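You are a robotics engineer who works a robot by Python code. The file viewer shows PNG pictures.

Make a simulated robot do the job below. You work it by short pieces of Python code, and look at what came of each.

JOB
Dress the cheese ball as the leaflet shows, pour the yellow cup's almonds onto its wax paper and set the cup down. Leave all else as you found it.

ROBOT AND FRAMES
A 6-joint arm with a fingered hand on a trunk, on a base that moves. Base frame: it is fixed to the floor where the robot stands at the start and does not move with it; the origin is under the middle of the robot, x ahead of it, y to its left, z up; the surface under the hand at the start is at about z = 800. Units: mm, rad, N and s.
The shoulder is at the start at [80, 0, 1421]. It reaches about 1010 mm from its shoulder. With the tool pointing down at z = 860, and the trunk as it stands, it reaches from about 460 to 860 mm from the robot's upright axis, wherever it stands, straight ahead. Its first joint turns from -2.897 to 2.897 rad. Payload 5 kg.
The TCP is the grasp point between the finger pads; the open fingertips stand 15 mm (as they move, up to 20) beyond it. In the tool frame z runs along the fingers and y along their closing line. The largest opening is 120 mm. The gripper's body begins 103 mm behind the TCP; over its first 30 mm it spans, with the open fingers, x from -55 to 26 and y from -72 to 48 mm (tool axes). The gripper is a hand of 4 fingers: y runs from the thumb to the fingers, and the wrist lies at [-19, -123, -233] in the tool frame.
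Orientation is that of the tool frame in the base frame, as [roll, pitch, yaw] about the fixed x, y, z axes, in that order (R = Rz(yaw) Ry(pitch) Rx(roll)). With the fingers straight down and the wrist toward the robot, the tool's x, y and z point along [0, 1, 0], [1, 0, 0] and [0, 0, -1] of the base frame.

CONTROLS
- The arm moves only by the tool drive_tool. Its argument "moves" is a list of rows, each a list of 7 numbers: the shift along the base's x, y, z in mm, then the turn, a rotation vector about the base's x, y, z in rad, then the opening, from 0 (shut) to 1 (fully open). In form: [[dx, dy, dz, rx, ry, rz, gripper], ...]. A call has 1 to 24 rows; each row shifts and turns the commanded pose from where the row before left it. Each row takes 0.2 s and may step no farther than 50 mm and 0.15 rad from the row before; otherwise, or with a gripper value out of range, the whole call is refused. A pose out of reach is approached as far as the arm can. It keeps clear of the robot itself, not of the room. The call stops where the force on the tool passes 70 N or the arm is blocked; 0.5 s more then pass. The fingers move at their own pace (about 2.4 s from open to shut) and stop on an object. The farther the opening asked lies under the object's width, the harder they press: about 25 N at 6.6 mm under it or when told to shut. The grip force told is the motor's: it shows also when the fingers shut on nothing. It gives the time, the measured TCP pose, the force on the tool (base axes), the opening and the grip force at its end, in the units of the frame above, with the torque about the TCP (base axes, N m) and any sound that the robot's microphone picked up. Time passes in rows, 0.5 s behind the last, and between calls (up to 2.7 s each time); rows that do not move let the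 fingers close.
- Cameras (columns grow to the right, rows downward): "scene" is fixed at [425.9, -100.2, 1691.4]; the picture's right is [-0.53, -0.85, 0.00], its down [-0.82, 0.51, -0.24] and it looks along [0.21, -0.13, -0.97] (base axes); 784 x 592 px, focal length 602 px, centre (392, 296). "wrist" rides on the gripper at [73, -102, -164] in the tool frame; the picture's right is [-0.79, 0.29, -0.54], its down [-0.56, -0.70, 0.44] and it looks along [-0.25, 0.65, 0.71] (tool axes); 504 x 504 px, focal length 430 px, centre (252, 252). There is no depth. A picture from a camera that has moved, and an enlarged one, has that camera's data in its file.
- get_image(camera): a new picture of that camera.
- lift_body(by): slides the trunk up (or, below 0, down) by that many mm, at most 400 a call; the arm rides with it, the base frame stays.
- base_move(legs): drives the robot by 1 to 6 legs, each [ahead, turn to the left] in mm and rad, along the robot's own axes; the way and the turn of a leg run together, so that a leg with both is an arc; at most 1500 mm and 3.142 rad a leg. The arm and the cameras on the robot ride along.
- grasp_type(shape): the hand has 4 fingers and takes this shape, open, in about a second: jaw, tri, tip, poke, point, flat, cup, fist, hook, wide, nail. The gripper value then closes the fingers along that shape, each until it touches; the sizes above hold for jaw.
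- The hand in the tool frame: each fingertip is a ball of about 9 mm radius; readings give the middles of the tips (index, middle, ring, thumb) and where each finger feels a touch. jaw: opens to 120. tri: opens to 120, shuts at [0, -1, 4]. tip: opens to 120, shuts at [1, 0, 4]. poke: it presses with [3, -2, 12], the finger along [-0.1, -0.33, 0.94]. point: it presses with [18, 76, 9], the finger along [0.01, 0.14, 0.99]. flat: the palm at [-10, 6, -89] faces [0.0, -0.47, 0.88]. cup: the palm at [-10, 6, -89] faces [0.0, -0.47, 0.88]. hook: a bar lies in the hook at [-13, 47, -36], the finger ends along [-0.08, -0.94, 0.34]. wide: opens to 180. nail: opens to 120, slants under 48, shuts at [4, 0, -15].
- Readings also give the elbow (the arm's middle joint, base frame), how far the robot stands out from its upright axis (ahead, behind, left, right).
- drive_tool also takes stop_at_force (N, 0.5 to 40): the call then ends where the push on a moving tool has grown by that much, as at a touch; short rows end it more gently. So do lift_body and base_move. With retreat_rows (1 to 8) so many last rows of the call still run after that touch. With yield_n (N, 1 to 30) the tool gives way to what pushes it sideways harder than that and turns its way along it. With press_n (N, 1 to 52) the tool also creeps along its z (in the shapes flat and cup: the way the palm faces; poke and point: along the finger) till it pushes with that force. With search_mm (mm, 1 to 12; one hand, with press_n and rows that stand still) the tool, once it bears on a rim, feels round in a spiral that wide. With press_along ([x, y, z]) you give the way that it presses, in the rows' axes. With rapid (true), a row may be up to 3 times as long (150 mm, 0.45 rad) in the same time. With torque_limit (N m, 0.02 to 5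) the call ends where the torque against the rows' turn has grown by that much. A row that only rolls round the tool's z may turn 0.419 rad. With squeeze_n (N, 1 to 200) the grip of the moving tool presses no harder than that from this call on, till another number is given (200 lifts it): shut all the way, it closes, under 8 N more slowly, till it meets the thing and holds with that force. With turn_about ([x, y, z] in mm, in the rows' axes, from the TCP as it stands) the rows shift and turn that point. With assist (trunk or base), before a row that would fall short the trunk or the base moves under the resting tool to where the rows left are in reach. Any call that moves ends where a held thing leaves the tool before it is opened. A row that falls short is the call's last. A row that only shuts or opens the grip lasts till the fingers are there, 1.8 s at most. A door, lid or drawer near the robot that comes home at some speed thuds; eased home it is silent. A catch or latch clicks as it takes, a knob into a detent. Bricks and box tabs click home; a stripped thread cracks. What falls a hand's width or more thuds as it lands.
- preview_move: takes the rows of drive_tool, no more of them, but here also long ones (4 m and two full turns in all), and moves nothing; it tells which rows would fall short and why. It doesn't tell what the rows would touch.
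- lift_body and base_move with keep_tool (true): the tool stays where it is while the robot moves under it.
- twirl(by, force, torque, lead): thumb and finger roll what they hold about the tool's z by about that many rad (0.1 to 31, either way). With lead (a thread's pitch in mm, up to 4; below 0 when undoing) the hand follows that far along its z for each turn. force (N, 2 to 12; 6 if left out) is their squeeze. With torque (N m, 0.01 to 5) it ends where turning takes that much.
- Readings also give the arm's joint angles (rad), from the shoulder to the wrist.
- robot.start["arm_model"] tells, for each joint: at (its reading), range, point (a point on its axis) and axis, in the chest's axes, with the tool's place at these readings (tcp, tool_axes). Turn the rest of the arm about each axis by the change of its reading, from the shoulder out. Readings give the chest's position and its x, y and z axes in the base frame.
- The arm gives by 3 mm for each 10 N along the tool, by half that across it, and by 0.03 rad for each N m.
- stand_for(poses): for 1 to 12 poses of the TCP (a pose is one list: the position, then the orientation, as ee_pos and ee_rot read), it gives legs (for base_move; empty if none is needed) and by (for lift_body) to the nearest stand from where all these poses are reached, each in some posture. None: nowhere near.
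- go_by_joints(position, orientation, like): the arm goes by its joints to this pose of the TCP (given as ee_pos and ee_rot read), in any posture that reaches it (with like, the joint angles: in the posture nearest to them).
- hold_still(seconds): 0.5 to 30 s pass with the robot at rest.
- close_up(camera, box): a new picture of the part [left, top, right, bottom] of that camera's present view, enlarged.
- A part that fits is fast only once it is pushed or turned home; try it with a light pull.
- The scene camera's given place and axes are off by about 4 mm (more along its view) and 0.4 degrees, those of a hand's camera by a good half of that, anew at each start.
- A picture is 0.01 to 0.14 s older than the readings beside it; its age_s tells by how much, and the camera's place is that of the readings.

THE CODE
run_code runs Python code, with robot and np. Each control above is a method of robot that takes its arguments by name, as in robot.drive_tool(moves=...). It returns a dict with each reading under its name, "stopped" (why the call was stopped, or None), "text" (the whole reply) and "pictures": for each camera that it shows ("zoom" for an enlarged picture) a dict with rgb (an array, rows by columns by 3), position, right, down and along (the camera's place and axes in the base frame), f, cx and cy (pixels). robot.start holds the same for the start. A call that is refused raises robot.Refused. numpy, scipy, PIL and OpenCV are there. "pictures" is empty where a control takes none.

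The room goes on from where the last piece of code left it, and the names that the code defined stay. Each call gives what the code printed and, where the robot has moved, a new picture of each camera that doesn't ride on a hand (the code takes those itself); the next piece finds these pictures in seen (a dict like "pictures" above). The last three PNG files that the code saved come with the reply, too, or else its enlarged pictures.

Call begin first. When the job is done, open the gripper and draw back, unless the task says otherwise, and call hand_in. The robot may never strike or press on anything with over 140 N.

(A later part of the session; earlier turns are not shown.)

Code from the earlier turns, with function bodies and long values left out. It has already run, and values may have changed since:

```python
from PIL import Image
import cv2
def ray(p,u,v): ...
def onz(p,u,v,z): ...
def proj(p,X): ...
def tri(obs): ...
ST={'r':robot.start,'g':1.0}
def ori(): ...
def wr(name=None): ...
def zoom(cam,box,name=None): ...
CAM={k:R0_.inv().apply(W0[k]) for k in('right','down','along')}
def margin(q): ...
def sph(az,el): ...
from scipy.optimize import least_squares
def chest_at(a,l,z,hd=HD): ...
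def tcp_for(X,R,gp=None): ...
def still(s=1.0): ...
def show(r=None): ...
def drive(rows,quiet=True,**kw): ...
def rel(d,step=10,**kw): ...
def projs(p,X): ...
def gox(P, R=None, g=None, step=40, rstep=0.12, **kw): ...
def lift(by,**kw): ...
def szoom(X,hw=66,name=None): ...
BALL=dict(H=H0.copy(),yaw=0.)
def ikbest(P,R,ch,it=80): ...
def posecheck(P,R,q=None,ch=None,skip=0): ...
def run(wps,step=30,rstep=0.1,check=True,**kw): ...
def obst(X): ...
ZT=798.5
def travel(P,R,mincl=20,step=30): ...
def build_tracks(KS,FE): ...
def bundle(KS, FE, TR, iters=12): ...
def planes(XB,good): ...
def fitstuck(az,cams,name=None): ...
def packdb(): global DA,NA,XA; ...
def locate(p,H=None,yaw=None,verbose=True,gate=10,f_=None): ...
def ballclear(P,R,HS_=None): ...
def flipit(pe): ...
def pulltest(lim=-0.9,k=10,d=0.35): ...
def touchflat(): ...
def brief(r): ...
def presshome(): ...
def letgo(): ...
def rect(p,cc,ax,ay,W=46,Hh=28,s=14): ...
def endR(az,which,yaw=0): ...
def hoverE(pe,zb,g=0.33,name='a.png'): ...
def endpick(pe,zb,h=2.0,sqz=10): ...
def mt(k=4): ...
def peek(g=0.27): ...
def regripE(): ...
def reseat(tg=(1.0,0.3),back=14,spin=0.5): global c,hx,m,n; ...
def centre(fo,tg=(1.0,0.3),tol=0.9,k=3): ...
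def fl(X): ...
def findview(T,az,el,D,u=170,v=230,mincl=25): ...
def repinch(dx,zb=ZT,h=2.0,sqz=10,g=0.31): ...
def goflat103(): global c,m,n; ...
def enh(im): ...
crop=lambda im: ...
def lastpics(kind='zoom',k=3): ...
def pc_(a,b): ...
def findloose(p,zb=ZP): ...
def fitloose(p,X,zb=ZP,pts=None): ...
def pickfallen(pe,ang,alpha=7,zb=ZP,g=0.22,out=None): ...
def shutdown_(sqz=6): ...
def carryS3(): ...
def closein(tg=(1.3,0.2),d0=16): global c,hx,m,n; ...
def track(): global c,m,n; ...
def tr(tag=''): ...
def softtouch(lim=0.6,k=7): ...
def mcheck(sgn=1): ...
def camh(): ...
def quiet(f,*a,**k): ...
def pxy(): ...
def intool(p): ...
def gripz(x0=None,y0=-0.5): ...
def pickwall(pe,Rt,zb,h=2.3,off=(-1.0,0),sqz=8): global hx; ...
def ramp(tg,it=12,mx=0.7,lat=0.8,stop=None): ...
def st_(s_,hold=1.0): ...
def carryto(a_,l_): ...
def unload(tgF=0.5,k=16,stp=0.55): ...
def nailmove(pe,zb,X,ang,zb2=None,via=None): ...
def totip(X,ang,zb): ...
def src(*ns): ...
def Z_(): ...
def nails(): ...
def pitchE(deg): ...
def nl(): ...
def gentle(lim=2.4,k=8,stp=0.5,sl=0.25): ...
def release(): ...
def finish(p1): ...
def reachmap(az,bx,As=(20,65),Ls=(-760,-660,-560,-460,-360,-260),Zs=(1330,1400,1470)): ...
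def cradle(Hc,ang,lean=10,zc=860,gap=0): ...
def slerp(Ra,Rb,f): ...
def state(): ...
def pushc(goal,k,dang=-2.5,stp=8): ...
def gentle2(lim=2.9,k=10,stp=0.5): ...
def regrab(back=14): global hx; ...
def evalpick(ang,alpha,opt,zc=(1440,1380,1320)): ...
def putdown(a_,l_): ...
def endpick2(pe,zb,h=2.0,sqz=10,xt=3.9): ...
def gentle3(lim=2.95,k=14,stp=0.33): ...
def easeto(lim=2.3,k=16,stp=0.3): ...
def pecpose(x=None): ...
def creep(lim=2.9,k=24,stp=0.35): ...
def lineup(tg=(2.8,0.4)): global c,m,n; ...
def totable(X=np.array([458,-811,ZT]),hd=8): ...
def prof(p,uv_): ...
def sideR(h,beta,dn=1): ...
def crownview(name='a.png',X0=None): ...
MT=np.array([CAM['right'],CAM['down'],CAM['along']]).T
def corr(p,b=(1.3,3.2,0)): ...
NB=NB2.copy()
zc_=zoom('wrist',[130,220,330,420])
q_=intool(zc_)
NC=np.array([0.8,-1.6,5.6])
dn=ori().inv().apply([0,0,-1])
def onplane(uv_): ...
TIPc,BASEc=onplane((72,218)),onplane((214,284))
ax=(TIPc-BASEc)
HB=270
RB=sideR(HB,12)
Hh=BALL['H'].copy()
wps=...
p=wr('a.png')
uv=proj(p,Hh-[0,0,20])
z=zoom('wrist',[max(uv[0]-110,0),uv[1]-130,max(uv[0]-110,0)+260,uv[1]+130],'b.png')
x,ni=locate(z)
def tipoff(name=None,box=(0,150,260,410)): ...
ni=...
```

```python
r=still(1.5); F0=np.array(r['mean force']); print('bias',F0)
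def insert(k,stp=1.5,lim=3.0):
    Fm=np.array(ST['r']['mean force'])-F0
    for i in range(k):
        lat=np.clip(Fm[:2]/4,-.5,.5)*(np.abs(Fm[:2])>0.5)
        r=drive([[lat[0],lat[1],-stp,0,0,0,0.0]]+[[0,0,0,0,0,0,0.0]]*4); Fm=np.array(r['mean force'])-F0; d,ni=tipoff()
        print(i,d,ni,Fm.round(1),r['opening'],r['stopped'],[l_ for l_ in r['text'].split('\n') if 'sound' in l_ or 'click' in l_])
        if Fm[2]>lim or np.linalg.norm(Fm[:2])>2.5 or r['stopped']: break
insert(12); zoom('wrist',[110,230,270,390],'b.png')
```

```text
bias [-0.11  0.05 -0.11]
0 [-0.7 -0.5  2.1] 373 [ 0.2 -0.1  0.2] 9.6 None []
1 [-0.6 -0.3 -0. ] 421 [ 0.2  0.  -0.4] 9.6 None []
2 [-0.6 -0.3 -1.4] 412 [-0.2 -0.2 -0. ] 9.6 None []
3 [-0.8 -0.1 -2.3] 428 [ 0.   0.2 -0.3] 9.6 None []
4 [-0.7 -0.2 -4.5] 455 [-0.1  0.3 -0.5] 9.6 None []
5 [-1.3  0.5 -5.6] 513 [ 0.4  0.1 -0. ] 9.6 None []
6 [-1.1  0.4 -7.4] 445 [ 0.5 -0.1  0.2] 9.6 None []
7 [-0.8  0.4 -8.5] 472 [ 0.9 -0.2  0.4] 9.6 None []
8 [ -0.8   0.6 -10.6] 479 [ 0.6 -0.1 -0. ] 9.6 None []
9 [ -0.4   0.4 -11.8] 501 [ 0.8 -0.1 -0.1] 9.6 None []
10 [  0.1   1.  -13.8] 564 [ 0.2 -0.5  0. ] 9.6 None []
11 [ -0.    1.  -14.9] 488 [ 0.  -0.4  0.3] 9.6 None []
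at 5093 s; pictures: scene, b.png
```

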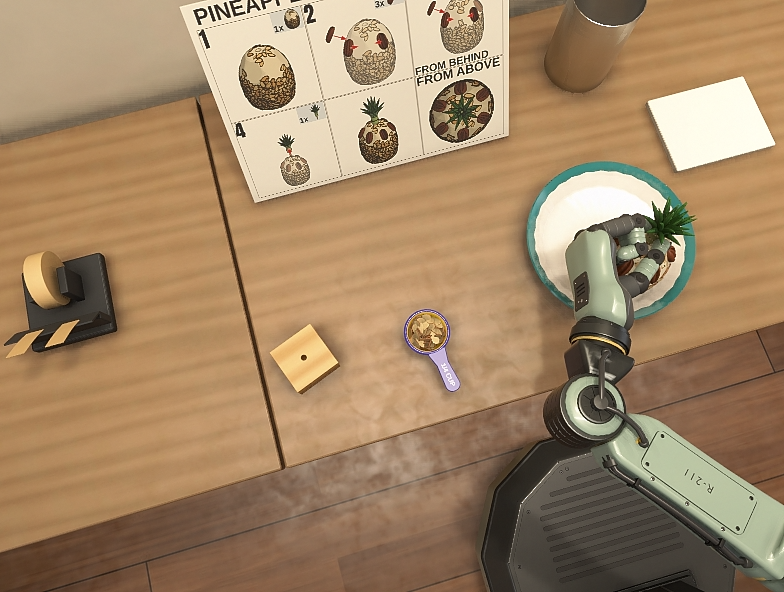

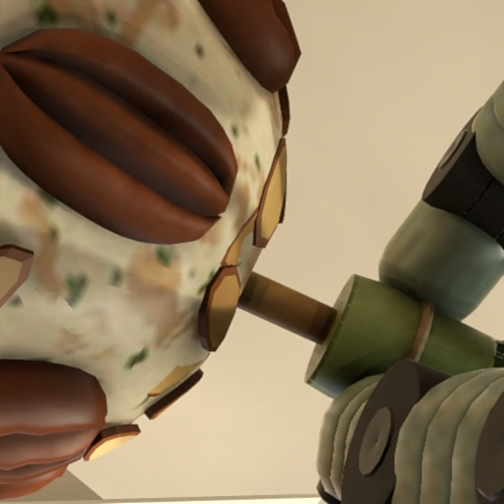

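```python
insert(14,stp=1.2,lim=3.0); zoom('wrist',[130,250,290,410],'b.png'); show()
```

```text
0 [  0.2   0.8 -16. ] 560 [ 0.4 -0.3 -0.2] 9.6 None []
1 [  0.2   0.7 -17.1] 575 [ 0.5 -0.6 -0.3] 9.6 None []
2 [ -0.2  -0.1 -18.3] 613 [ 0.1 -0.  -0.2] 9.6 None []
3 [ -0.1   0.1 -19.3] 552 [-0.  -0.1 -0.2] 9.6 None []
4 [ -0.1   0.1 -20.4] 525 [ 0.1 -0.4 -0.1] 9.6 None []
5 [ -0.1   0.  -21.4] 520 [ 0.1 -0.1  0.1] 9.6 None []
6 [  0.    0.2 -22.5] 542 [ 0.2 -0.1 -0.5] 9.6 None []
7 [ -0.6  -0.2 -24.3] 546 [ 0.5  0.1 -0.1] 9.6 None []
8 [ -0.3  -0.1 -25.4] 526 [ 0.  -0.1 -0.5] 9.6 None []
9 [  0.4  -0.6 -27.3] 522 [-0.1  0.  -0. ] 9.6 None []
10 [ -0.3  -0.1 -28.4] 501 [ 0.2 -0.2 -0.2] 9.6 None []
11 [ -0.5   0.1 -29.3] 502 [-0.4 -0.4  0.2] 9.6 None []
12 [ -0.3  -0.  -29.8] 530 [-0.4 -0.2  2.8] 9.6 None []
13 [ -0.4   0.  -30.1] 506 [-0.4 -0.7  4.9] 9.5 None []
[473.0, -521.7, 947.9] F [-0.49, -0.69, 4.81] op 9.5 gf 14.8 (array([ 1.6, 12. ,  5.3]), array([  0.8, -16.9,   2.7])) touch [[2.6, 8.2, 6.4], None, None, [0.1, -10.2, 5.4]] None
at 5108 s; pictures: scene, b.png
```

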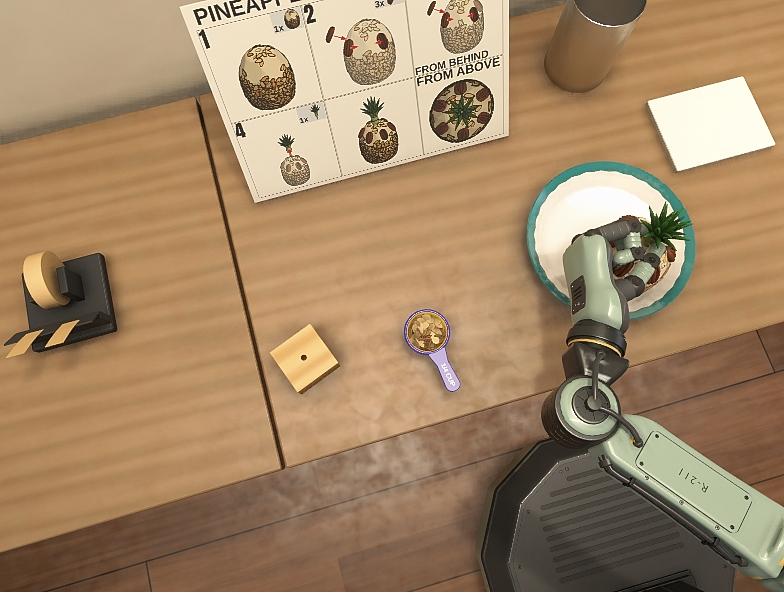

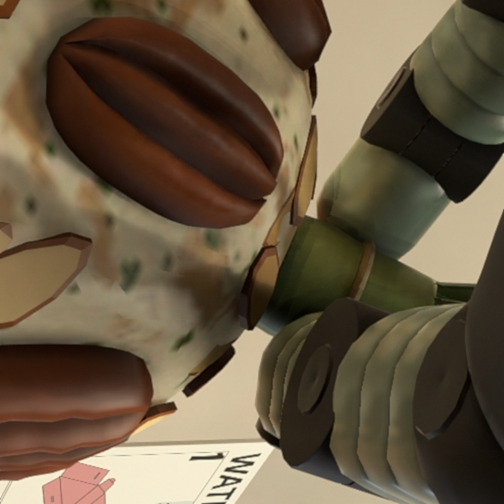

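```python
insert(8,stp=0.7,lim=9.5); r=still(2); show(); z1=zoom('wrist',[130,250,290,410])
Fm=np.array(ST['r']['mean force'])-F0
for i in range(20):
    lat=np.clip(Fm[:2]/5,-.3,.3)*(np.abs(Fm[:2])>0.5)
    r=drive([[lat[0],lat[1],0.8 if Fm[2]>3.5 else 0.45,0,0,0,0.0]]+[[0,0,0,0,0,0,0.0]]*5); Fm=np.array(r['mean force'])-F0; d,ni=tipoff(); print(i,d,Fm.round(1))
    if Fm[2]<-1.2 or d[2]>-27.8: break
z2=zoom('wrist',[130,250,290,410]); Image.fromarray(np.hstack([z1['rgb'],z2['rgb']])).save('b.png')
```

```text
0 [ -0.6   0.  -30.1] 526 [ 0.  -0.5  4.7] 9.5 None []
1 [ -0.3  -0.1 -30.2] 506 [-2.1  0.4  5.4] 9.5 None []
2 [ -0.2   0.2 -30.5] 511 [-0.7 -0.3  7.2] 9.5 None []
3 [ -0.3   0.1 -30.5] 565 [-0.5 -0.7  7.3] 9.5 None []
4 [ -0.5  -0.  -30.9] 496 [0.1 0.1 9.8] 9.5 None []
[472.3, -520.6, 946.7] F [0.17, -0.05, 10.01] op 9.7 gf 14.8 (array([ 3. , 12.8,  5. ]), array([ -0.3, -16.4,   2.6])) touch [[2.4, 8.0, 6.7], None, None, [-0.2, -9.7, 5.2]] None
0 [  0.2  -0.3 -30.3] [-0.4  0.7 10.5]
1 [ -0.1  -0.2 -30. ] [0.3 0.3 8.6]
2 [ -0.1  -0.1 -30. ] [ 0.3 -0.   8.8]
3 [ -0.3  -0.1 -29.5] [0.9 0.6 6.1]
4 [ -0.3  -0.  -29.4] [1.  0.6 5.7]
5 [ -0.4  -0.2 -29.2] [0.7 0.7 4.2]
6 [ -0.3  -0.1 -29.1] [ 0.  -0.4  3.4]
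7 [ -0.4  -0.1 -28.8] [1.2 1.  1.4]
8 [ -0.3   0.  -28.7] [0.7 0.2 1.2]
9 [ -0.2   0.  -28.3] [ 0.2 -0.1 -0.3]
10 [  0.   0. -28.] [-0.2  0.3 -2.5]
at 5130 s; pictures: scene, b.png
```

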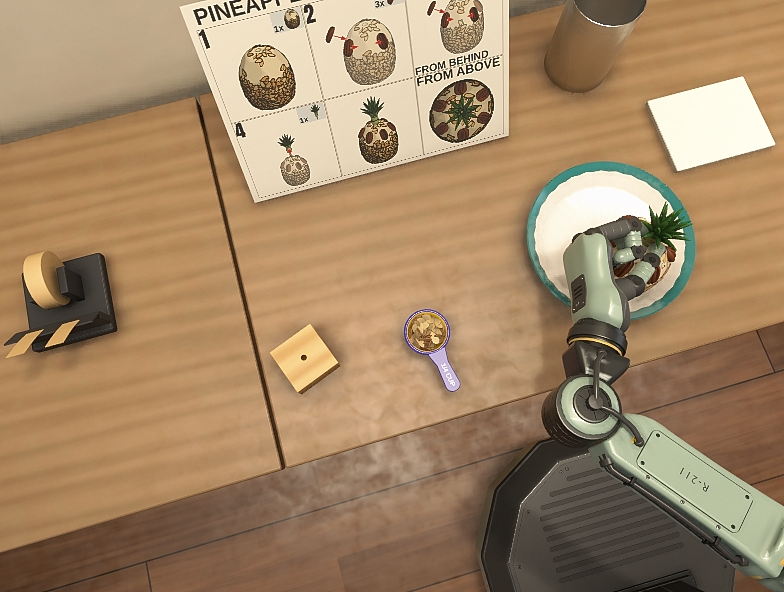

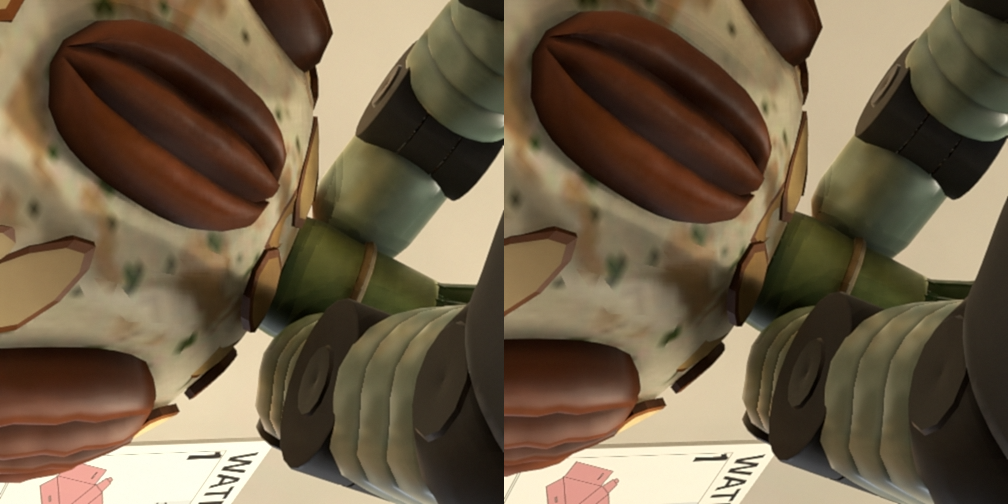

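```python
insert(10,stp=0.7,lim=7.0); r=still(1.0)
Fm=np.array(ST['r']['mean force'])-F0
for i in range(14):
    if Fm[2]<1.8: break
    lat=np.clip(Fm[:2]/5,-.3,.3)*(np.abs(Fm[:2])>0.5)
    r=drive([[lat[0],lat[1],0.7 if Fm[2]>4 else 0.35,0,0,0,0.0]]+[[0,0,0,0,0,0,0.0]]*5); Fm=np.array(r['mean force'])-F0; print(Fm.round(1))
for s_ in (8,4,2,1): r=drive([[0,0,0,0,0,0,0]]*3,squeeze_n=s_)
show(); r=drive([[0,0,0,0,0,0,0.2]]*3); r=drive([[0,0,0,0,0,0,0.33]]*4); r=still(0.5); show()
r=rel([0,0,3],step=1.5); r=rel(-sph(HB,0)*25+[0,0,3],step=2.5); r=rel(-sph(HB,0)*60+[0,0,25],step=8); r=still(0.6); wr('a.png')
CROWNON=True; z=szoom(BALL['H']+[0,0,0]); Image.fromarray(z['rgb']).save('b.png')
```

```text
0 [ -0.1  -0.  -28.3] 533 [-0.7  0.1 -1.7] 9.7 None []
1 [ -0.1   0.2 -28.4] 509 [-0.4 -0.2 -0.4] 9.7 None []
2 [ -0.1   0.2 -29. ] 491 [-0.2  0.1  1.9] 9.6 None []
3 [ -0.2   0.2 -29.2] 496 [ 2.  -1.2  3.8] 9.6 None []
4 [  0.    0.1 -29.6] 501 [ 0.4 -0.7  5.4] 9.6 None []
5 [  0.1   0.3 -29.6] 524 [-1.4  0.5  6. ] 9.6 None []
6 [  0.1   0.3 -30. ] 485 [-0.4 -0.8  7.8] 9.6 None []
[0.6 0.4 6.6]
[ 0.1 -0.7  6.3]
[1.1 0.4 4.4]
[1.1 1.3 2. ]
[0.6 0.5 1.4]
[473.7, -521.2, 949.0] F [0.04, 1.2, -2.23] op 11.9 gf 0.9 (array([ 1.8, 14.3,  4.4]), array([  1.2, -19.2,   3.9])) touch [[2.3, 6.9, 7.1], None, None, [0.2, -11.6, 6.1]] None
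[474.5, -521.1, 948.4] F [0.04, -0.03, 0.2] op 37.6 gf 0.1 (array([-0.2, 27.5,  4.9]), array([ -0.9, -30. ,   3.4])) touch None None
at 5160 s; pictures: scene, a.png, b.png
```

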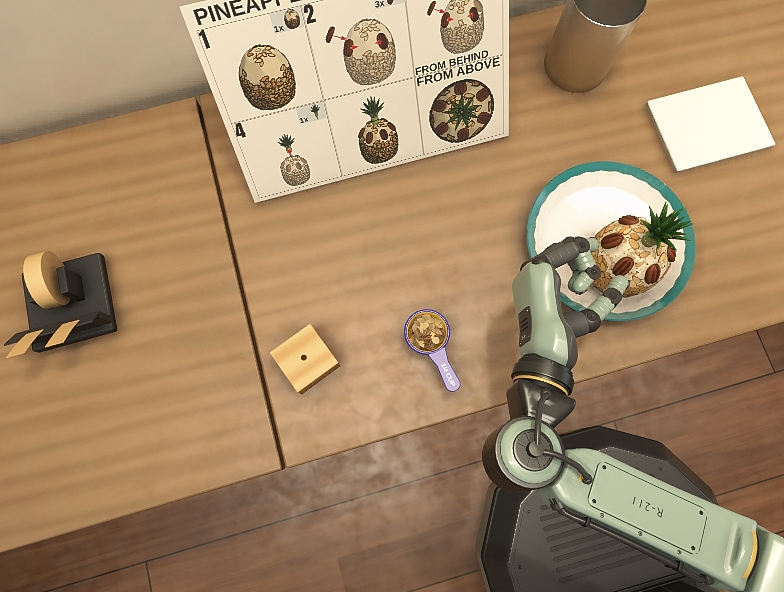

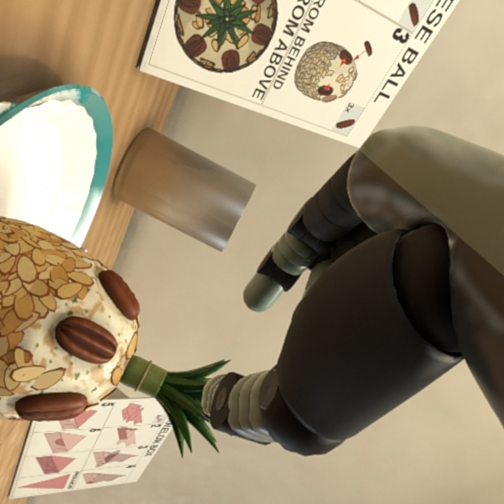

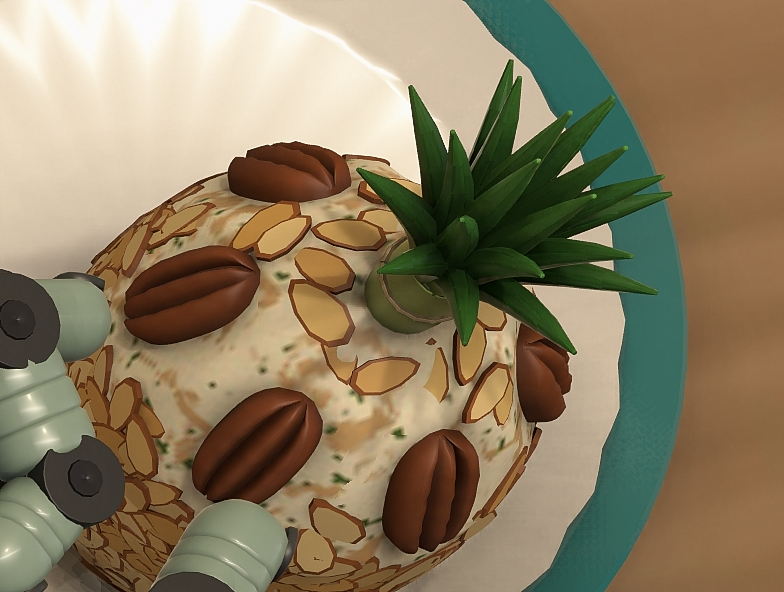

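```python
Pg=np.array([474.0,-521.2,949.8])
r=gox(Pg-sph(HB,0)*25+[0,0,3],RB,step=8); r=gox(Pg+[0,0,0.5],RB,step=2); r=still(0.8); show(); print(tipoff())
r=drive([[0,0,0,0,0,0,0]]*9,squeeze_n=4); r=still(0.8); show()
Fm=np.array(ST['r']['mean force'])-F0
for i in range(6):
    if Fm[2]<-0.9: break
    r=drive([[0,0,0.4,0,0,0,0.0]]+[[0,0,0,0,0,0,0.0]]*6); Fm=np.array(r['mean force'])-F0; print('pull',tipoff()[0],Fm.round(1))
z1=zoom('wrist',[130,250,290,410])
insert(14,stp=0.5,lim=5.5); r=still(1.0); show(); z2=zoom('wrist',[130,250,290,410]); Image.fromarray(np.hstack([z1['rgb'],z2['rgb']])).save('b.png')
```

```text
[474.7, -520.6, 951.6] F [0.06, 0.03, 0.13] op 37.6 gf 0.1 (array([-0.2, 27.5,  4.9]), array([ -0.9, -30. ,   3.4])) touch None None
(array([  0.5,   0.9, -26.9]), np.int64(624))
[474.7, -520.3, 951.7] F [-0.43, 0.92, -0.18] op 11.7 gf 4.2 (array([ 2. , 13. ,  5.1]), array([  0. , -19.7,   4.5])) touch [[2.2, 6.1, 6.0], None, None, [-0.6, -11.8, 6.4]] None
pull [  0.6   1.1 -26.8] [-0.1  0.6 -0.2]
pull [  0.6   1.1 -26.9] [-0.1  0.8 -0.1]
pull [  0.6   1.1 -26.3] [0.1 0.3 0.1]
pull [  0.8   1.1 -26.3] [-0.5  0.2  0.3]
pull [  0.8   1.1 -26. ] [-0.3  0.1 -0.6]
pull [  0.9   1.2 -25.1] [0.1 0.3 0. ]
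0 [  1.1   1.3 -26.2] 524 [ 0.3 -0.   0. ] 11.8 None []
1 [  0.6   0.3 -26.3] 551 [0.5 0.  0.1] 11.1 None []
2 [  0.7   0.5 -26.3] 480 [ 0.1 -0.1 -0.1] 11.1 None []
3 [  0.4   0.6 -26.2] 513 [ 0.3 -0.   0. ] 11.1 None []
4 [  0.3   1.4 -26.7] 531 [0.1 0.5 1. ] 11.0 None []
5 [  0.2   1.4 -27.2] 532 [0.1 0.2 2.4] 11.0 None []
6 [  0.4   1.3 -27.7] 503 [-0.4  1.8  2.6] 11.0 None []
7 [  0.3   1.6 -28. ] 484 [-0.   0.7  2.8] 10.9 None []
8 [  0.3   2.2 -28.8] 514 [0.6 0.5 3. ] 10.9 None []
9 [  0.4   2.4 -28.9] 565 [0.5 0.7 2.5] 12.9 None []
10 [  0.8   2.1 -29.2] 541 [0.2 1.9 2.9] 13.4 None []
11 [  0.6   3.  -30.4] 512 [0.2 0.7 2.2] 13.0 None []
12 [  0.5   2.9 -30.7] 502 [-0.5  2.3  1.9] 13.1 None []
13 [  0.7   3.  -31. ] 531 [-1.3  1.6  3. ] 12.9 None []
[473.8, -519.1, 946.4] F [-1.24, 1.49, 2.99] op 12.9 gf 4.3 (array([ 2.2, 12. ,  3.9]), array([ -0.2, -18.1,   4.2])) touch [[2.8, 6.4, 8.0], None, None, [0.2, -11.6, 6.8]] None
at 5195 s; pictures: scene, b.png
```

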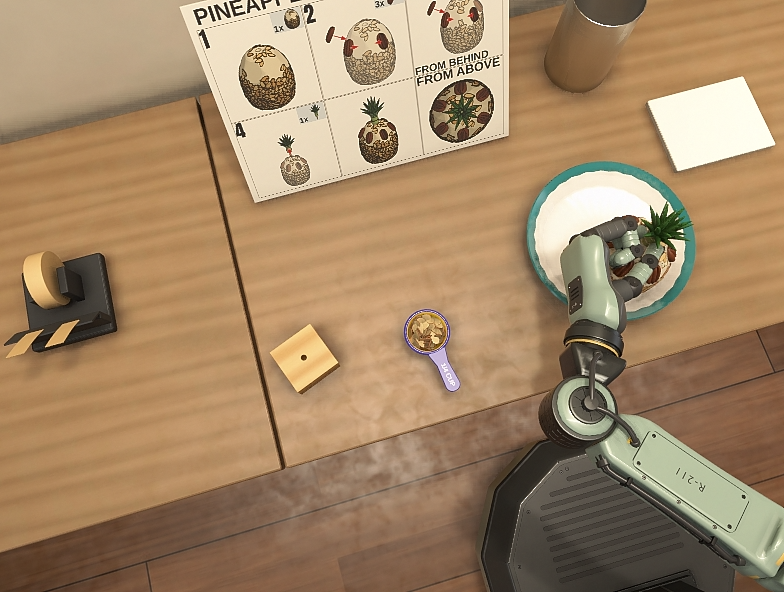

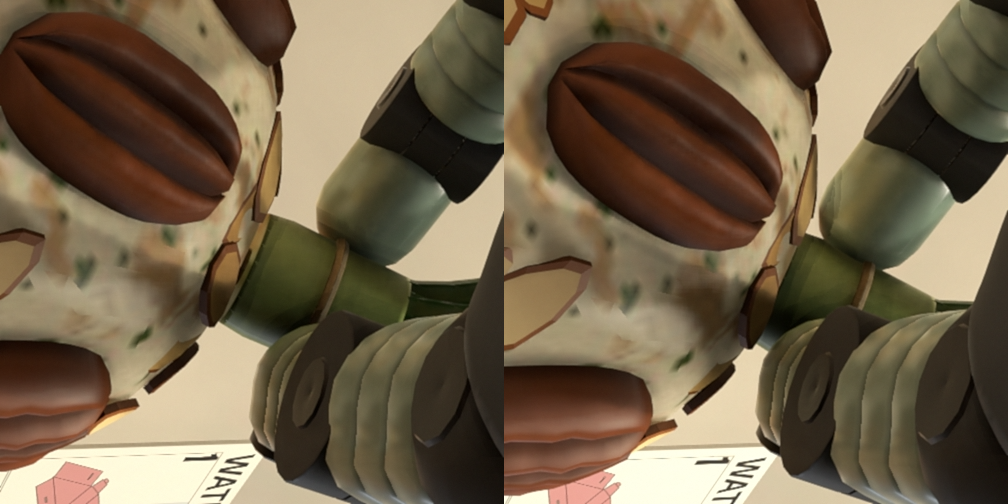

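```python
r=drive([[0,0,0,0,0,0,0.2]]*4); r=still(0.5); show()
def centre_on(zt=-26.3,k=4):
    for i in range(k):
        d,ni=tipoff(); print('  at',d)
        if np.all(np.abs(d-[0,0,zt])<[0.5,0.6,0.8]): break
        r=gox(ST['C']+np.r_[-d[:2]*0.8,(zt-d[2])*0.9],step=1); r=still(0.6)
def fz(dz,k=5,gain=5):
    Fm=np.array(ST['r']['mean force'])-F0; lat=np.clip(Fm[:2]/gain,-.25,.25)*(np.abs(Fm[:2])>0.5)
    r=drive([[lat[0],lat[1],dz,0,0,0,0.0]]+[[0,0,0,0,0,0,0.0]]*k); Fm=np.array(r['mean force'])-F0; print('   ',tipoff()[0],Fm.round(1),r['grip_force']); return Fm
r=rel([0,0,3],step=1); r=still(0.5); centre_on()
r=drive([[0,0,0,0,0,0,0]]*7,squeeze_n=4); r=drive([[0,0,0,0,0,0,0]]*4,squeeze_n=15); r=still(0.6); show()
for i in range(16):
    Fm=fz(-0.7)
    if Fm[2]>9: break
r=still(1.0)
for i in range(26):
    Fm=fz(0.8 if Fm[2]>4 else 0.35)
    if Fm[2]<-0.9 or tipoff()[0][2]>-24.5: break
zoom('wrist',[130,250,290,410],'b.png')
```

```text
[473.6, -519.3, 944.6] F [-0.04, -0.01, -0.01] op 21.2 gf 0.1 (array([ 0.7, 21. ,  5. ]), array([ -0.4, -21.5,   3.9])) touch None None
  at [  0.7   2.9 -29.5]
  at [ -0.5   1.1 -26.5]
  at [  0.4   0.6 -26.5]
  at [ -0.   -0.1 -25.6]
[473.5, -520.9, 951.6] F [-1.24, 1.52, -0.09] op 8.4 gf 15.3 (array([ 1.6, 12.5,  5. ]), array([  0.4, -18.1,   3. ])) touch [[1.9, 7.5, 6.1], None, None, [-0.4, -9.4, 5.2]] None
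    [ -0.1   0.2 -25.4] [-1.1  1.1  0.1] 15.4
    [ -0.2   0.3 -26. ] [-0.8  0.   4.1] 14.8
    [ -0.2   0.4 -26. ] [-0.8  0.3  4. ] 14.2
    [ -0.1   0.3 -26. ] [-2.   0.4  5.6] 14.5
    [ -0.2   0.1 -26.5] [-0.5  0.8  7. ] 15.2
    [ -0.2   0.6 -26.5] [-0.4 -0.6  8. ] 14.9
    [ -0.2   0.2 -26.7] [0.3 0.3 9.9] 15.1
    [ -0.2   0.2 -26.4] [0.4 0.4 8.7] 15.7
    [ -0.2   0.3 -26.3] [0.8 0.6 7.7] 15.1
    [ -0.2   0.1 -26.1] [0.5 0.6 6. ] 14.6
    [ -0.3   0.2 -25.8] [0.7 0.8 3. ] 14.5
    [ -0.3   0.3 -25.7] [1.  0.9 3.4] 15.1
    [  0.1   0.2 -24.9] [ 0.5 -1.   4.2] 14.9
    [ -0.    0.1 -24.9] [ 0.4 -0.8  4.9] 15.2
    [  0.1   0.1 -24.6] [-0.3 -0.6  3.3] 15.0
    [  0.2   0.1 -24.6] [-0.2 -0.4  3.6] 15.0
    [  0.   -0.  -24.3] [ 0.3 -0.4  1.5] 14.8
at 5229 s; pictures: scene, b.png
```

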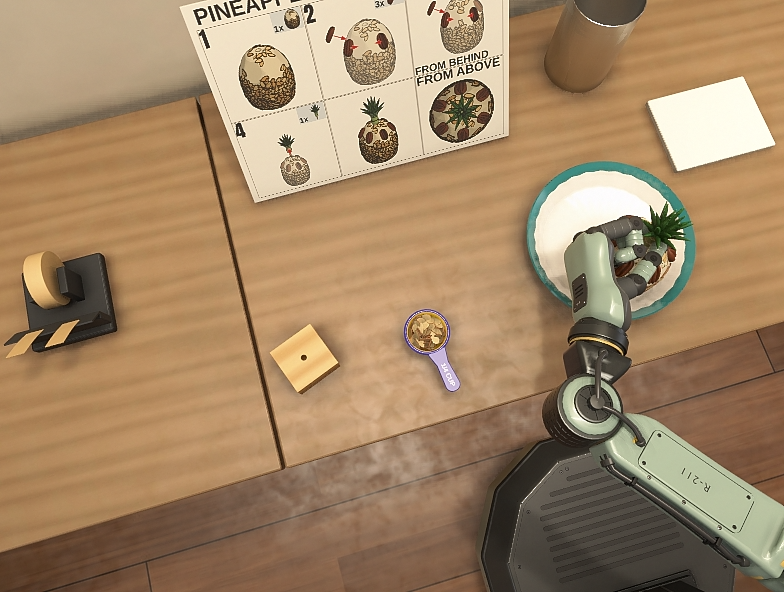

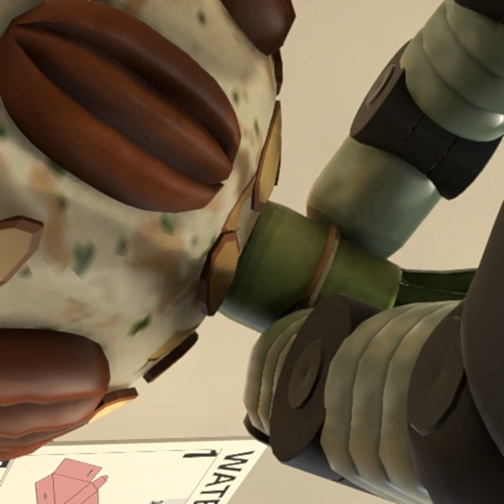

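```python
for i in range(9):
    Fm=fz(0.35,k=6)
    if Fm[2]<-0.9: break
r=still(1.0); print(np.array(r['mean force'])-F0); zoom('wrist',[130,250,290,410],'b.png')
```

```text
[ -0.    0.2 -24.1] [ 0.  -0.2  0.8] 15.1
    [  0.    0.  -24.1] [ 0.4 -0.2  1. ] 15.2
    [  0.1   0.1 -23.6] [ 0.1 -0.  -1.6] 14.7
[-0.28  0.   -2.05]
at 5234 s; pictures: scene, b.png
```

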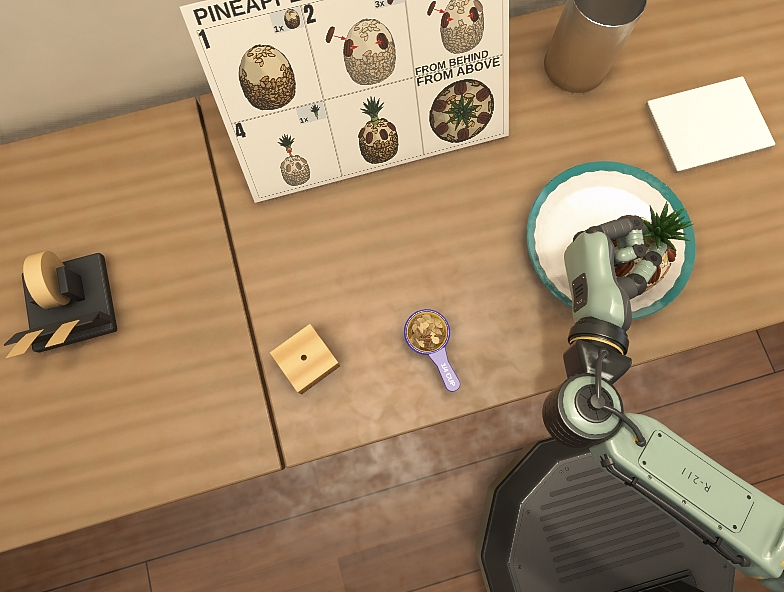

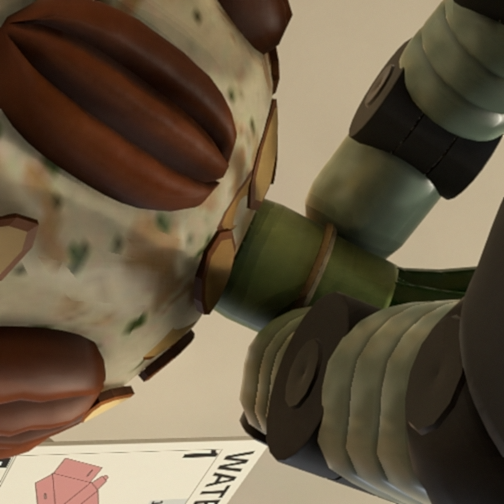

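```python
def crown_release():
    for i in range(16):
        Fm=fz(-0.6)
        if Fm[2]>8: break
    for s_,lo in ((11,5),(8,4),(6,3),(4,2),(2.5,1.3),(1.5,0.9),(1,0.6)):
        r=drive([[0,0,0,0,0,0,0]]*5,squeeze_n=s_); Fm=np.array(r['mean force'])-F0; print('s',s_,Fm.round(1),r['opening'],r['grip_force'])
        for j in range(3):
            if Fm[2]>lo and np.linalg.norm(Fm[:2])<1.2: break
            if tipoff()[0][2]<-30: break
            Fm=fz(-0.3 if Fm[2]<lo+1 else 0.0)
    r=still(1.0); show()
    r=drive([[0,0,0,0,0,0,0.2]]*4); r=still(0.5); show(); print(tipoff())
crown_release(); zoom('wrist',[130,250,290,410],'b.png')
```

```text
[ -0.1   0.  -23.8] [ 0.6 -0.6 -0.4] 14.6
    [ -0.    0.  -24.4] [ 0.4 -0.2  2.3] 15.1
    [  0.1   0.  -24.5] [ 0.3 -0.3  3.4] 14.9
    [  0.1  -0.1 -24.8] [1.  0.5 5.3] 15.1
    [  0.    0.1 -24.8] [1.  0.6 5.2] 15.3
    [  0.2   0.1 -24.9] [-1.3  0.4  5.9] 14.9
    [  0.    0.2 -25.2] [-0.2 -0.5  8.3] 15.1
s 11 [-0.   0.1  7.3] 8.7 11.0
s 8 [-0.1 -0.   6. ] 9.9 7.8
s 6 [-0.2  0.4  5.4] 9.8 6.2
s 4 [-0.3  0.6  5.1] 9.0 4.1
s 2.5 [0.1 0.6 4. ] 10.9 2.0
s 1.5 [-0.5  0.5  2.7] 11.9 1.4
s 1 [-0.   1.2  2.5] 8.3 1.5
[473.8, -520.9, 950.3] F [-0.27, 1.6, 1.96] op 8.3 gf 1.0 (array([ 1.5, 14. ,  6.1]), array([ -1.3, -19.3,   4.3])) touch [[1.9, 6.3, 7.1], None, None, [-1.4, -11.1, 6.7]] None
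[473.6, -521.9, 949.5] F [-0.08, 0.14, -0.26] op 26.1 gf 0.1 (array([ 1.3, 20.9,  4.8]), array([  0. , -22.8,   2.7])) touch None None
(array([  0.2,   0.3, -27.9]), np.int64(566))
at 5255 s; pictures: scene, b.png
```

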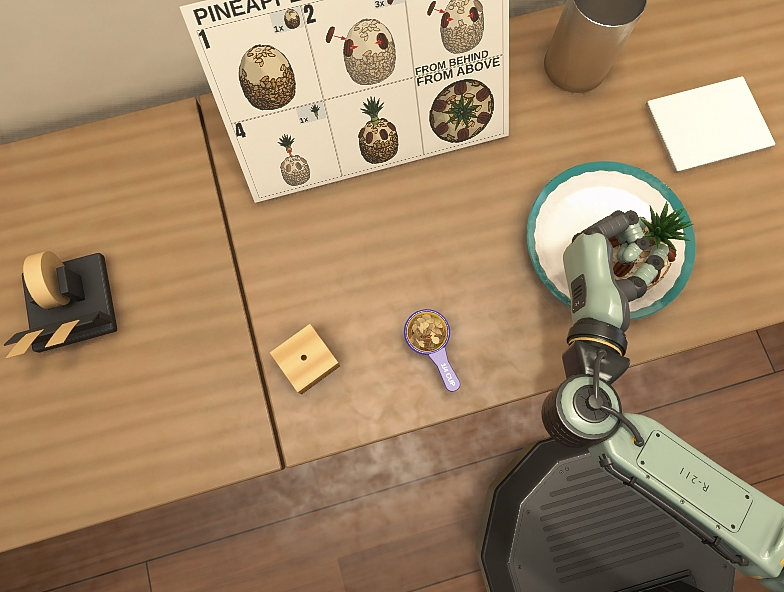

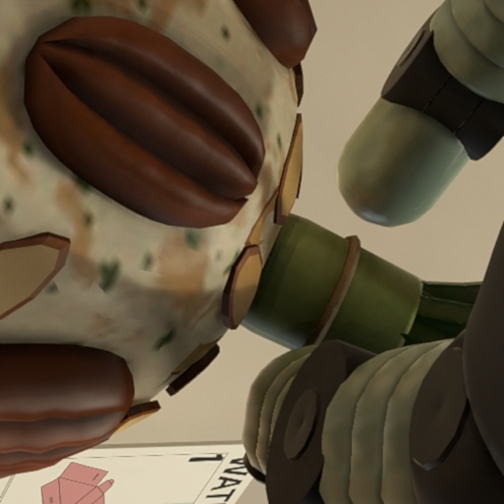

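```python
r=rel([0,0,1.5],step=0.8); r=still(0.6); print(tipoff()); z0=zoom('wrist',[130,250,290,410])
r=drive([[0,0,0,0,0,0,0]]*10,squeeze_n=1.5); r=still(0.8); show(); z1=zoom('wrist',[130,250,290,410])
for i in range(9):
    Fm=fz(0.35,k=7)
    if Fm[2]<-0.9: break
r=still(1.5); print(np.array(r['mean force'])-F0); z2=zoom('wrist',[130,250,290,410]); Image.fromarray(np.hstack([z0['rgb'],z1['rgb'],z2['rgb']])).save('b.png')
```

```text
(array([  0.4,   0.3, -26.4]), np.int64(569))
[473.4, -521.0, 950.8] F [-0.47, 0.11, -0.08] op 15.3 gf 1.7 (array([ 1.5, 14. ,  4.3]), array([ -0.1, -19.7,   3.3])) touch [[1.9, 7.0, 6.4], None, None, [-0.4, -11.7, 5.6]] None
    [  0.2   0.5 -25.6] [-0.4  0.2  0.1] 1.3
    [  0.4   0.4 -25.6] [-0.2  0.   0. ] 1.8
    [  0.2   0.3 -25.6] [ 0.2 -0.4  0.3] 1.5
    [  0.6   0.2 -25. ] [-0.1 -0.1 -0.3] 1.6
    [  0.6   0.4 -24.9] [-0.1  0.2 -0.3] 1.7
    [  0.4   0.4 -24.9] [-0.1  0.2 -0.4] 1.5
    [  0.5   0.5 -24.2] [-0.   0.2 -1. ] 1.5
[-0.05  0.2  -1.1 ]
at 5274 s; pictures: scene, b.png
```

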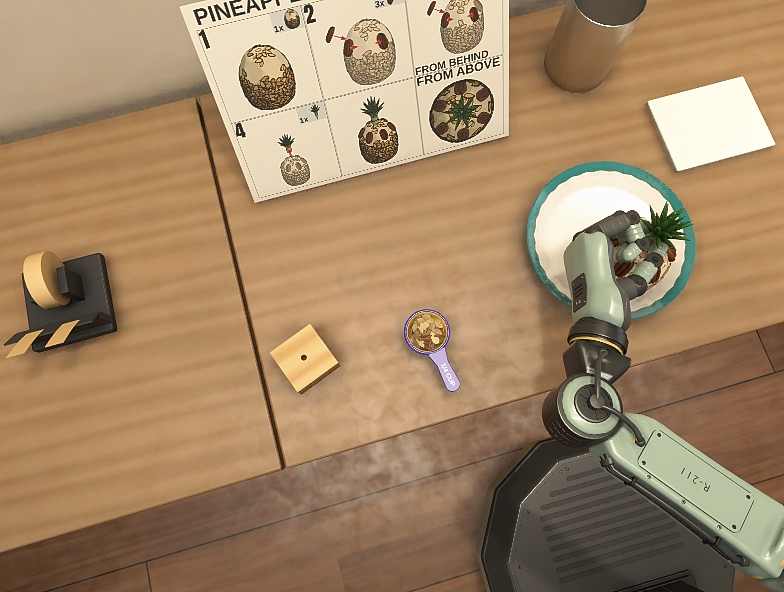

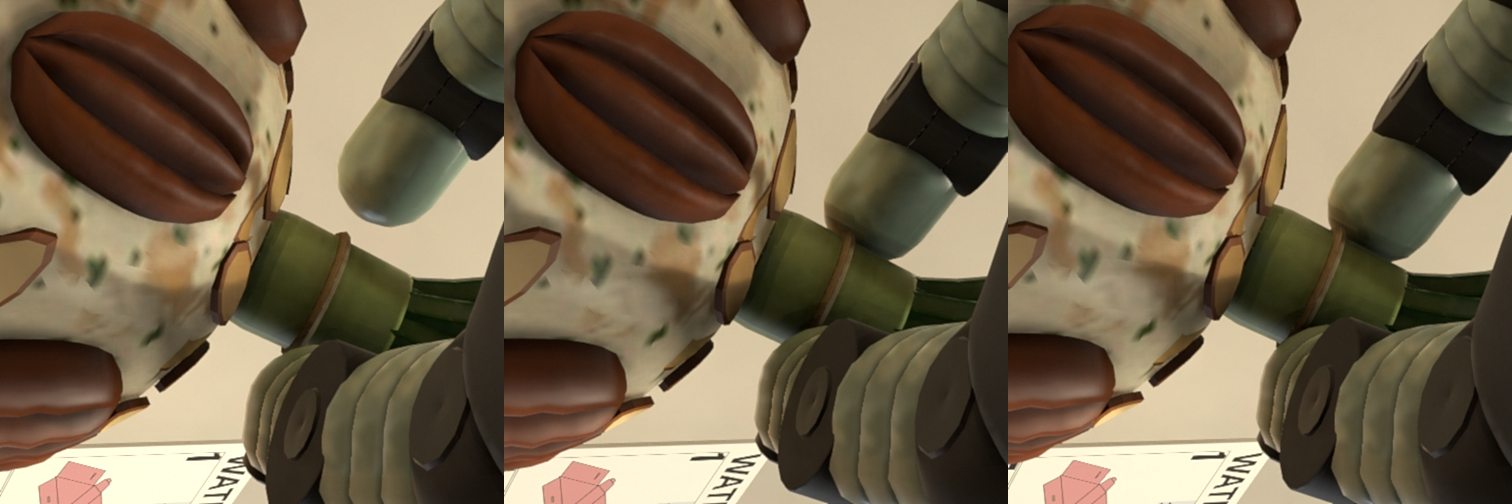

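```python
for i in range(14):
    Fm=fz(-0.45,k=6)
    if Fm[2]>0.7 or tipoff()[0][2]<-28.5: break
r=drive([[0,0,0,0,0,0,0]]*5,squeeze_n=1); show(); z1=zoom('wrist',[130,250,290,410])
r=drive([[0,0,0,0,0,0,0.2]]*4); r=drive([[0,0,0,0,0,0,0.33]]*4); r=still(0.5); show(); z2=zoom('wrist',[130,250,290,410]); Image.fromarray(np.hstack([z1['rgb'],z2['rgb']])).save('b.png')
r=rel(-sph(HB,0)*25+[0,0,1],step=2.5); r=rel(-sph(HB,0)*70+[0,0,20],step=8); r=still(0.6); wr('a.png')
```

```text
[  0.3   0.2 -24.4] [ 0.7  0.9 -0.6] 1.2
    [  0.3   0.4 -24.5] [ 0.3  0.6 -0.2] 1.2
    [  0.3   0.5 -25.3] [0.  0.2 1.4] 1.1
[472.9, -520.8, 952.7] F [-0.04, 0.29, 0.78] op 14.8 gf 1.1 (array([ 1.5, 14. ,  4.3]), array([  0.5, -19. ,   3.2])) touch [[2.3, 6.6, 5.6], None, None, [-0.2, -10.7, 6.6]] None
[473.1, -521.1, 952.6] F [-0.11, -0.06, -0.09] op 39.8 gf 0.0 (array([ 0.5, 27.1,  5.6]), array([  0.3, -30.4,   2.7])) touch None None
at 5289 s; pictures: scene, b.png, a.png
```

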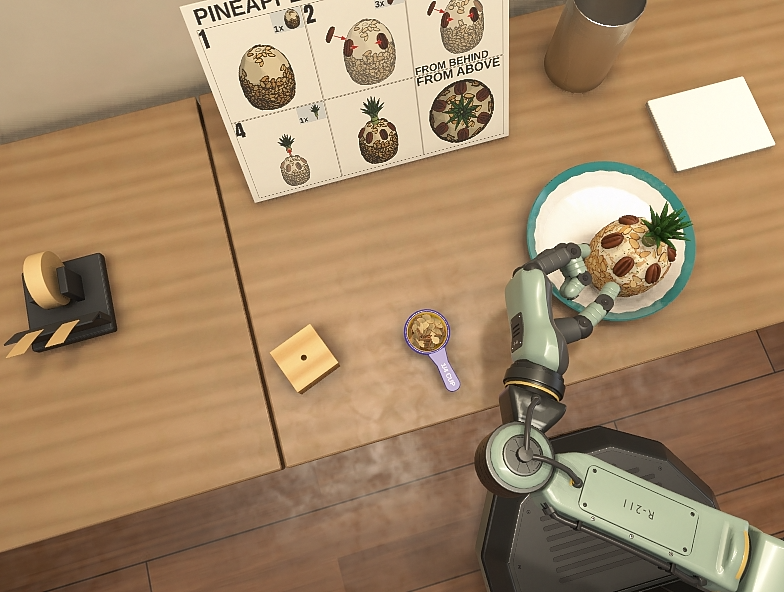

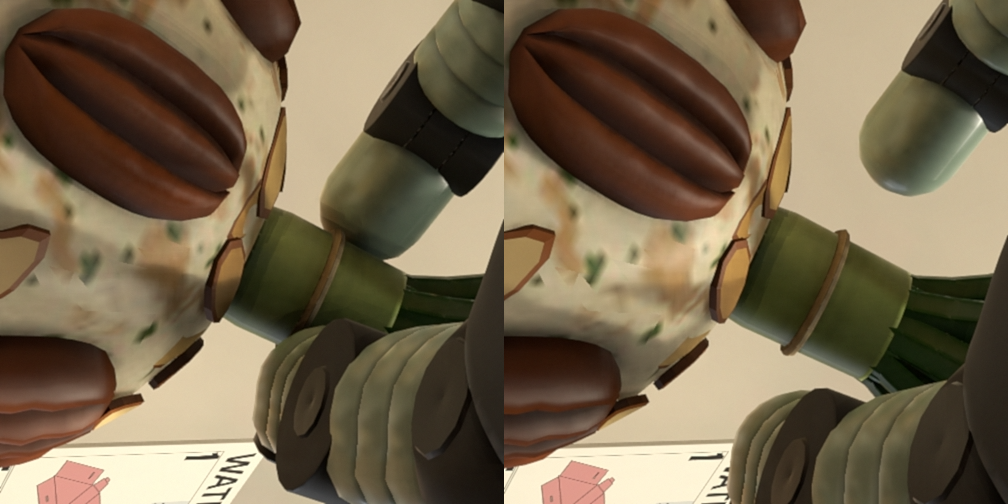

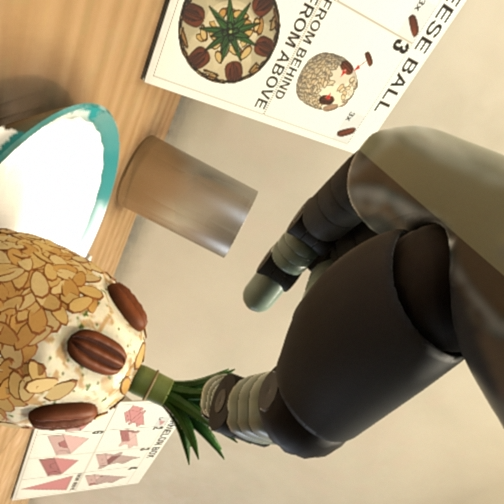

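```python
_obst_prev=obst
def obst(X):
    d=_obst_prev(X); Hh=BALL['H']; dr=np.linalg.norm(X[:2]-Hh[:2])-37; dz=max(X[2]-1020,0,930-X[2])
    d['top']=np.hypot(max(dr,0),dz) if (dr>0 or dz>0) else dr
    return d
TC=np.array([525,-228,818.]); VU=[]
r=rel([0,45,25],step=12)
for az_,el_ in ((95,20),(170,25),(215,50)):
    b=findview(TC,az_,el_,290,u=150,v=220,mincl=28); print(az_,el_,None if b is None else (b[3:],b[1].round()))
    if b is None: continue
    ok=travel(b[1],b[2],step=22,mincl=25); print(ok)
    if not ok: continue
    r=still(0.6); p=wr(); uv=proj(p,TC); z=zoom('wrist',[uv[0]-110,uv[1]-110,uv[0]+110,uv[1]+110]); VU.append(z)
Image.fromarray(np.hstack([z['rgb'] for z in VU])).save('a.png'); ZCUP=zoom('scene',[370,300,500,398],'b.png')
```

```text
95 20 None
170 25 ((-90, 0.86, 60), array([ 464., -238.,  921.]))
True
215 50 ((30, 0.81, 43), array([ 470., -327.,  859.]))
True
at 5298 s; pictures: scene, a.png, b.png
```

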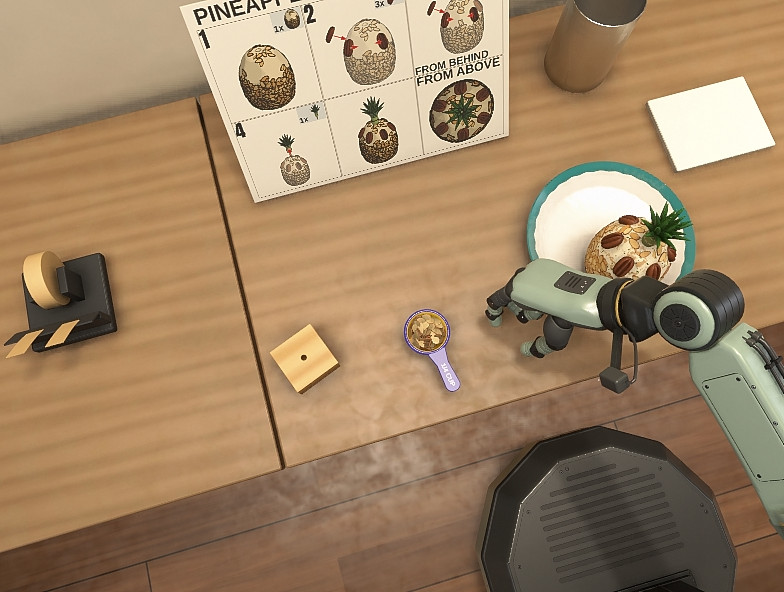

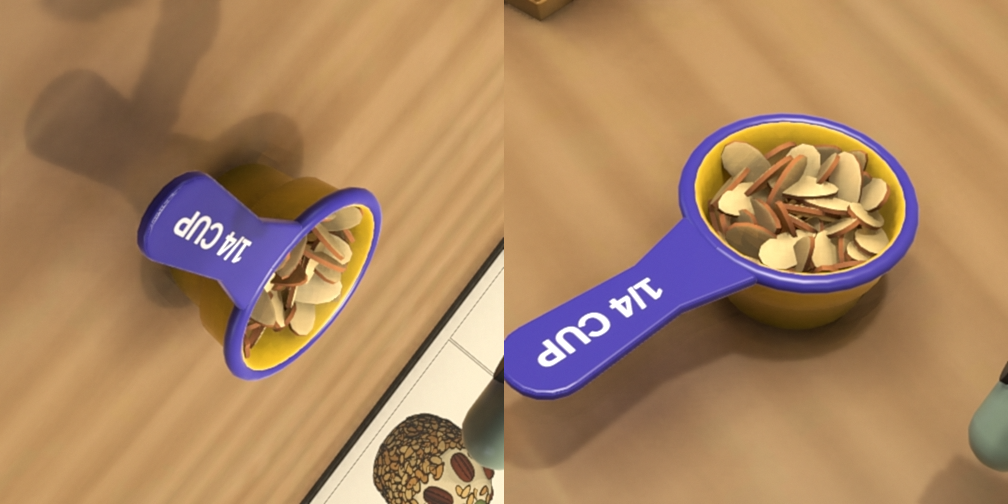

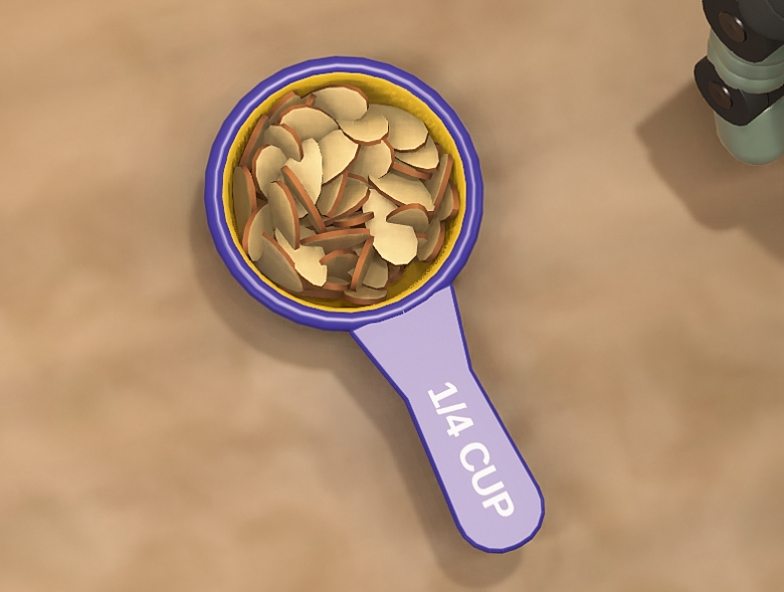

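```python
U=[corr(v_) for v_ in VU]
RC_,e=tri([(U[0],303,283),(U[1],296,201)]); print('rim centre',RC_,e)
pts0=[(345,187),(381,225),(360,288),(310,348),(250,380),(224,355),(372,200),(335,322)]; pts1=[(176,200),(190,162),(230,128),(286,114),(345,123),(395,160),(414,208),(395,262),(345,289),(311,293)]
def rres(x):
    th=np.linspace(0,2*np.pi,200); ring=np.c_[x[0]+x[3]*np.cos(th),x[1]+x[3]*np.sin(th),x[2]+0*th]; o=[]
    for p_,pts in ((U[0],pts0),(U[1],pts1)):
        uv=projs(p_,ring); rr=2.0*p_['f']/np.linalg.norm(x[:3]-p_['position'])
        o+=[-cv2.pointPolygonTest(uv.astype(np.float32),(float(a),float(b)),True)-rr for a,b in pts]
    return o
o=least_squares(rres,np.r_[RC_,30],diff_step=1e-4); CR_=o.x; print(CR_,np.round(o.fun,1))
print('handle end',onz(U[1],22,385,CR_[2]+1),onz(U[0],160,205,CR_[2]+1),'scene',onz(ZCUP,512,548,CR_[2]+9),onz(ZCUP,344,193,CR_[2]+8))
print('handle w',np.linalg.norm(onz(ZCUP,408,402,840)-onz(ZCUP,472,370,840)),np.linalg.norm(onz(ZCUP,458,528,840)-onz(ZCUP,540,490,840)))
ims=[]
for p_ in U:
    im=p_['rgb'].copy(); th=np.linspace(0,2*np.pi,60)
    for r_,z_ in ((CR_[3]+2,CR_[2]),(22,ZT),(26,(ZT+CR_[2])/2)):
        cv2.polylines(im,[(projs(p_,np.c_[CR_[0]+r_*np.cos(th),CR_[1]+r_*np.sin(th),z_+0*th])*16).astype(np.int32)],True,(0,255,0),1,cv2.LINE_AA,4)
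    ims.append(im)
Image.fromarray(np.hstack(ims)).save('a.png')
```

```text
rim centre [ 536.883 -231.827  830.922] [1.1 1.1]
[ 537.478 -233.084  832.125   31.465] [ 5.   5.7  6.1  2.3 -3.2 -5.7  2.6  3.9  1.9 -5.9 -6.5 -2.7  0.6 -1.2 -2.7  1.4  3.2  3.6]
handle end [ 445.758 -225.383  833.125] [ 446.971 -219.724  833.125] scene [ 443.923 -215.045  841.125] [ 535.212 -227.082  840.125]
handle w 16.976322766490238 21.257458028968472
at 5298 s; pictures: a.png
```

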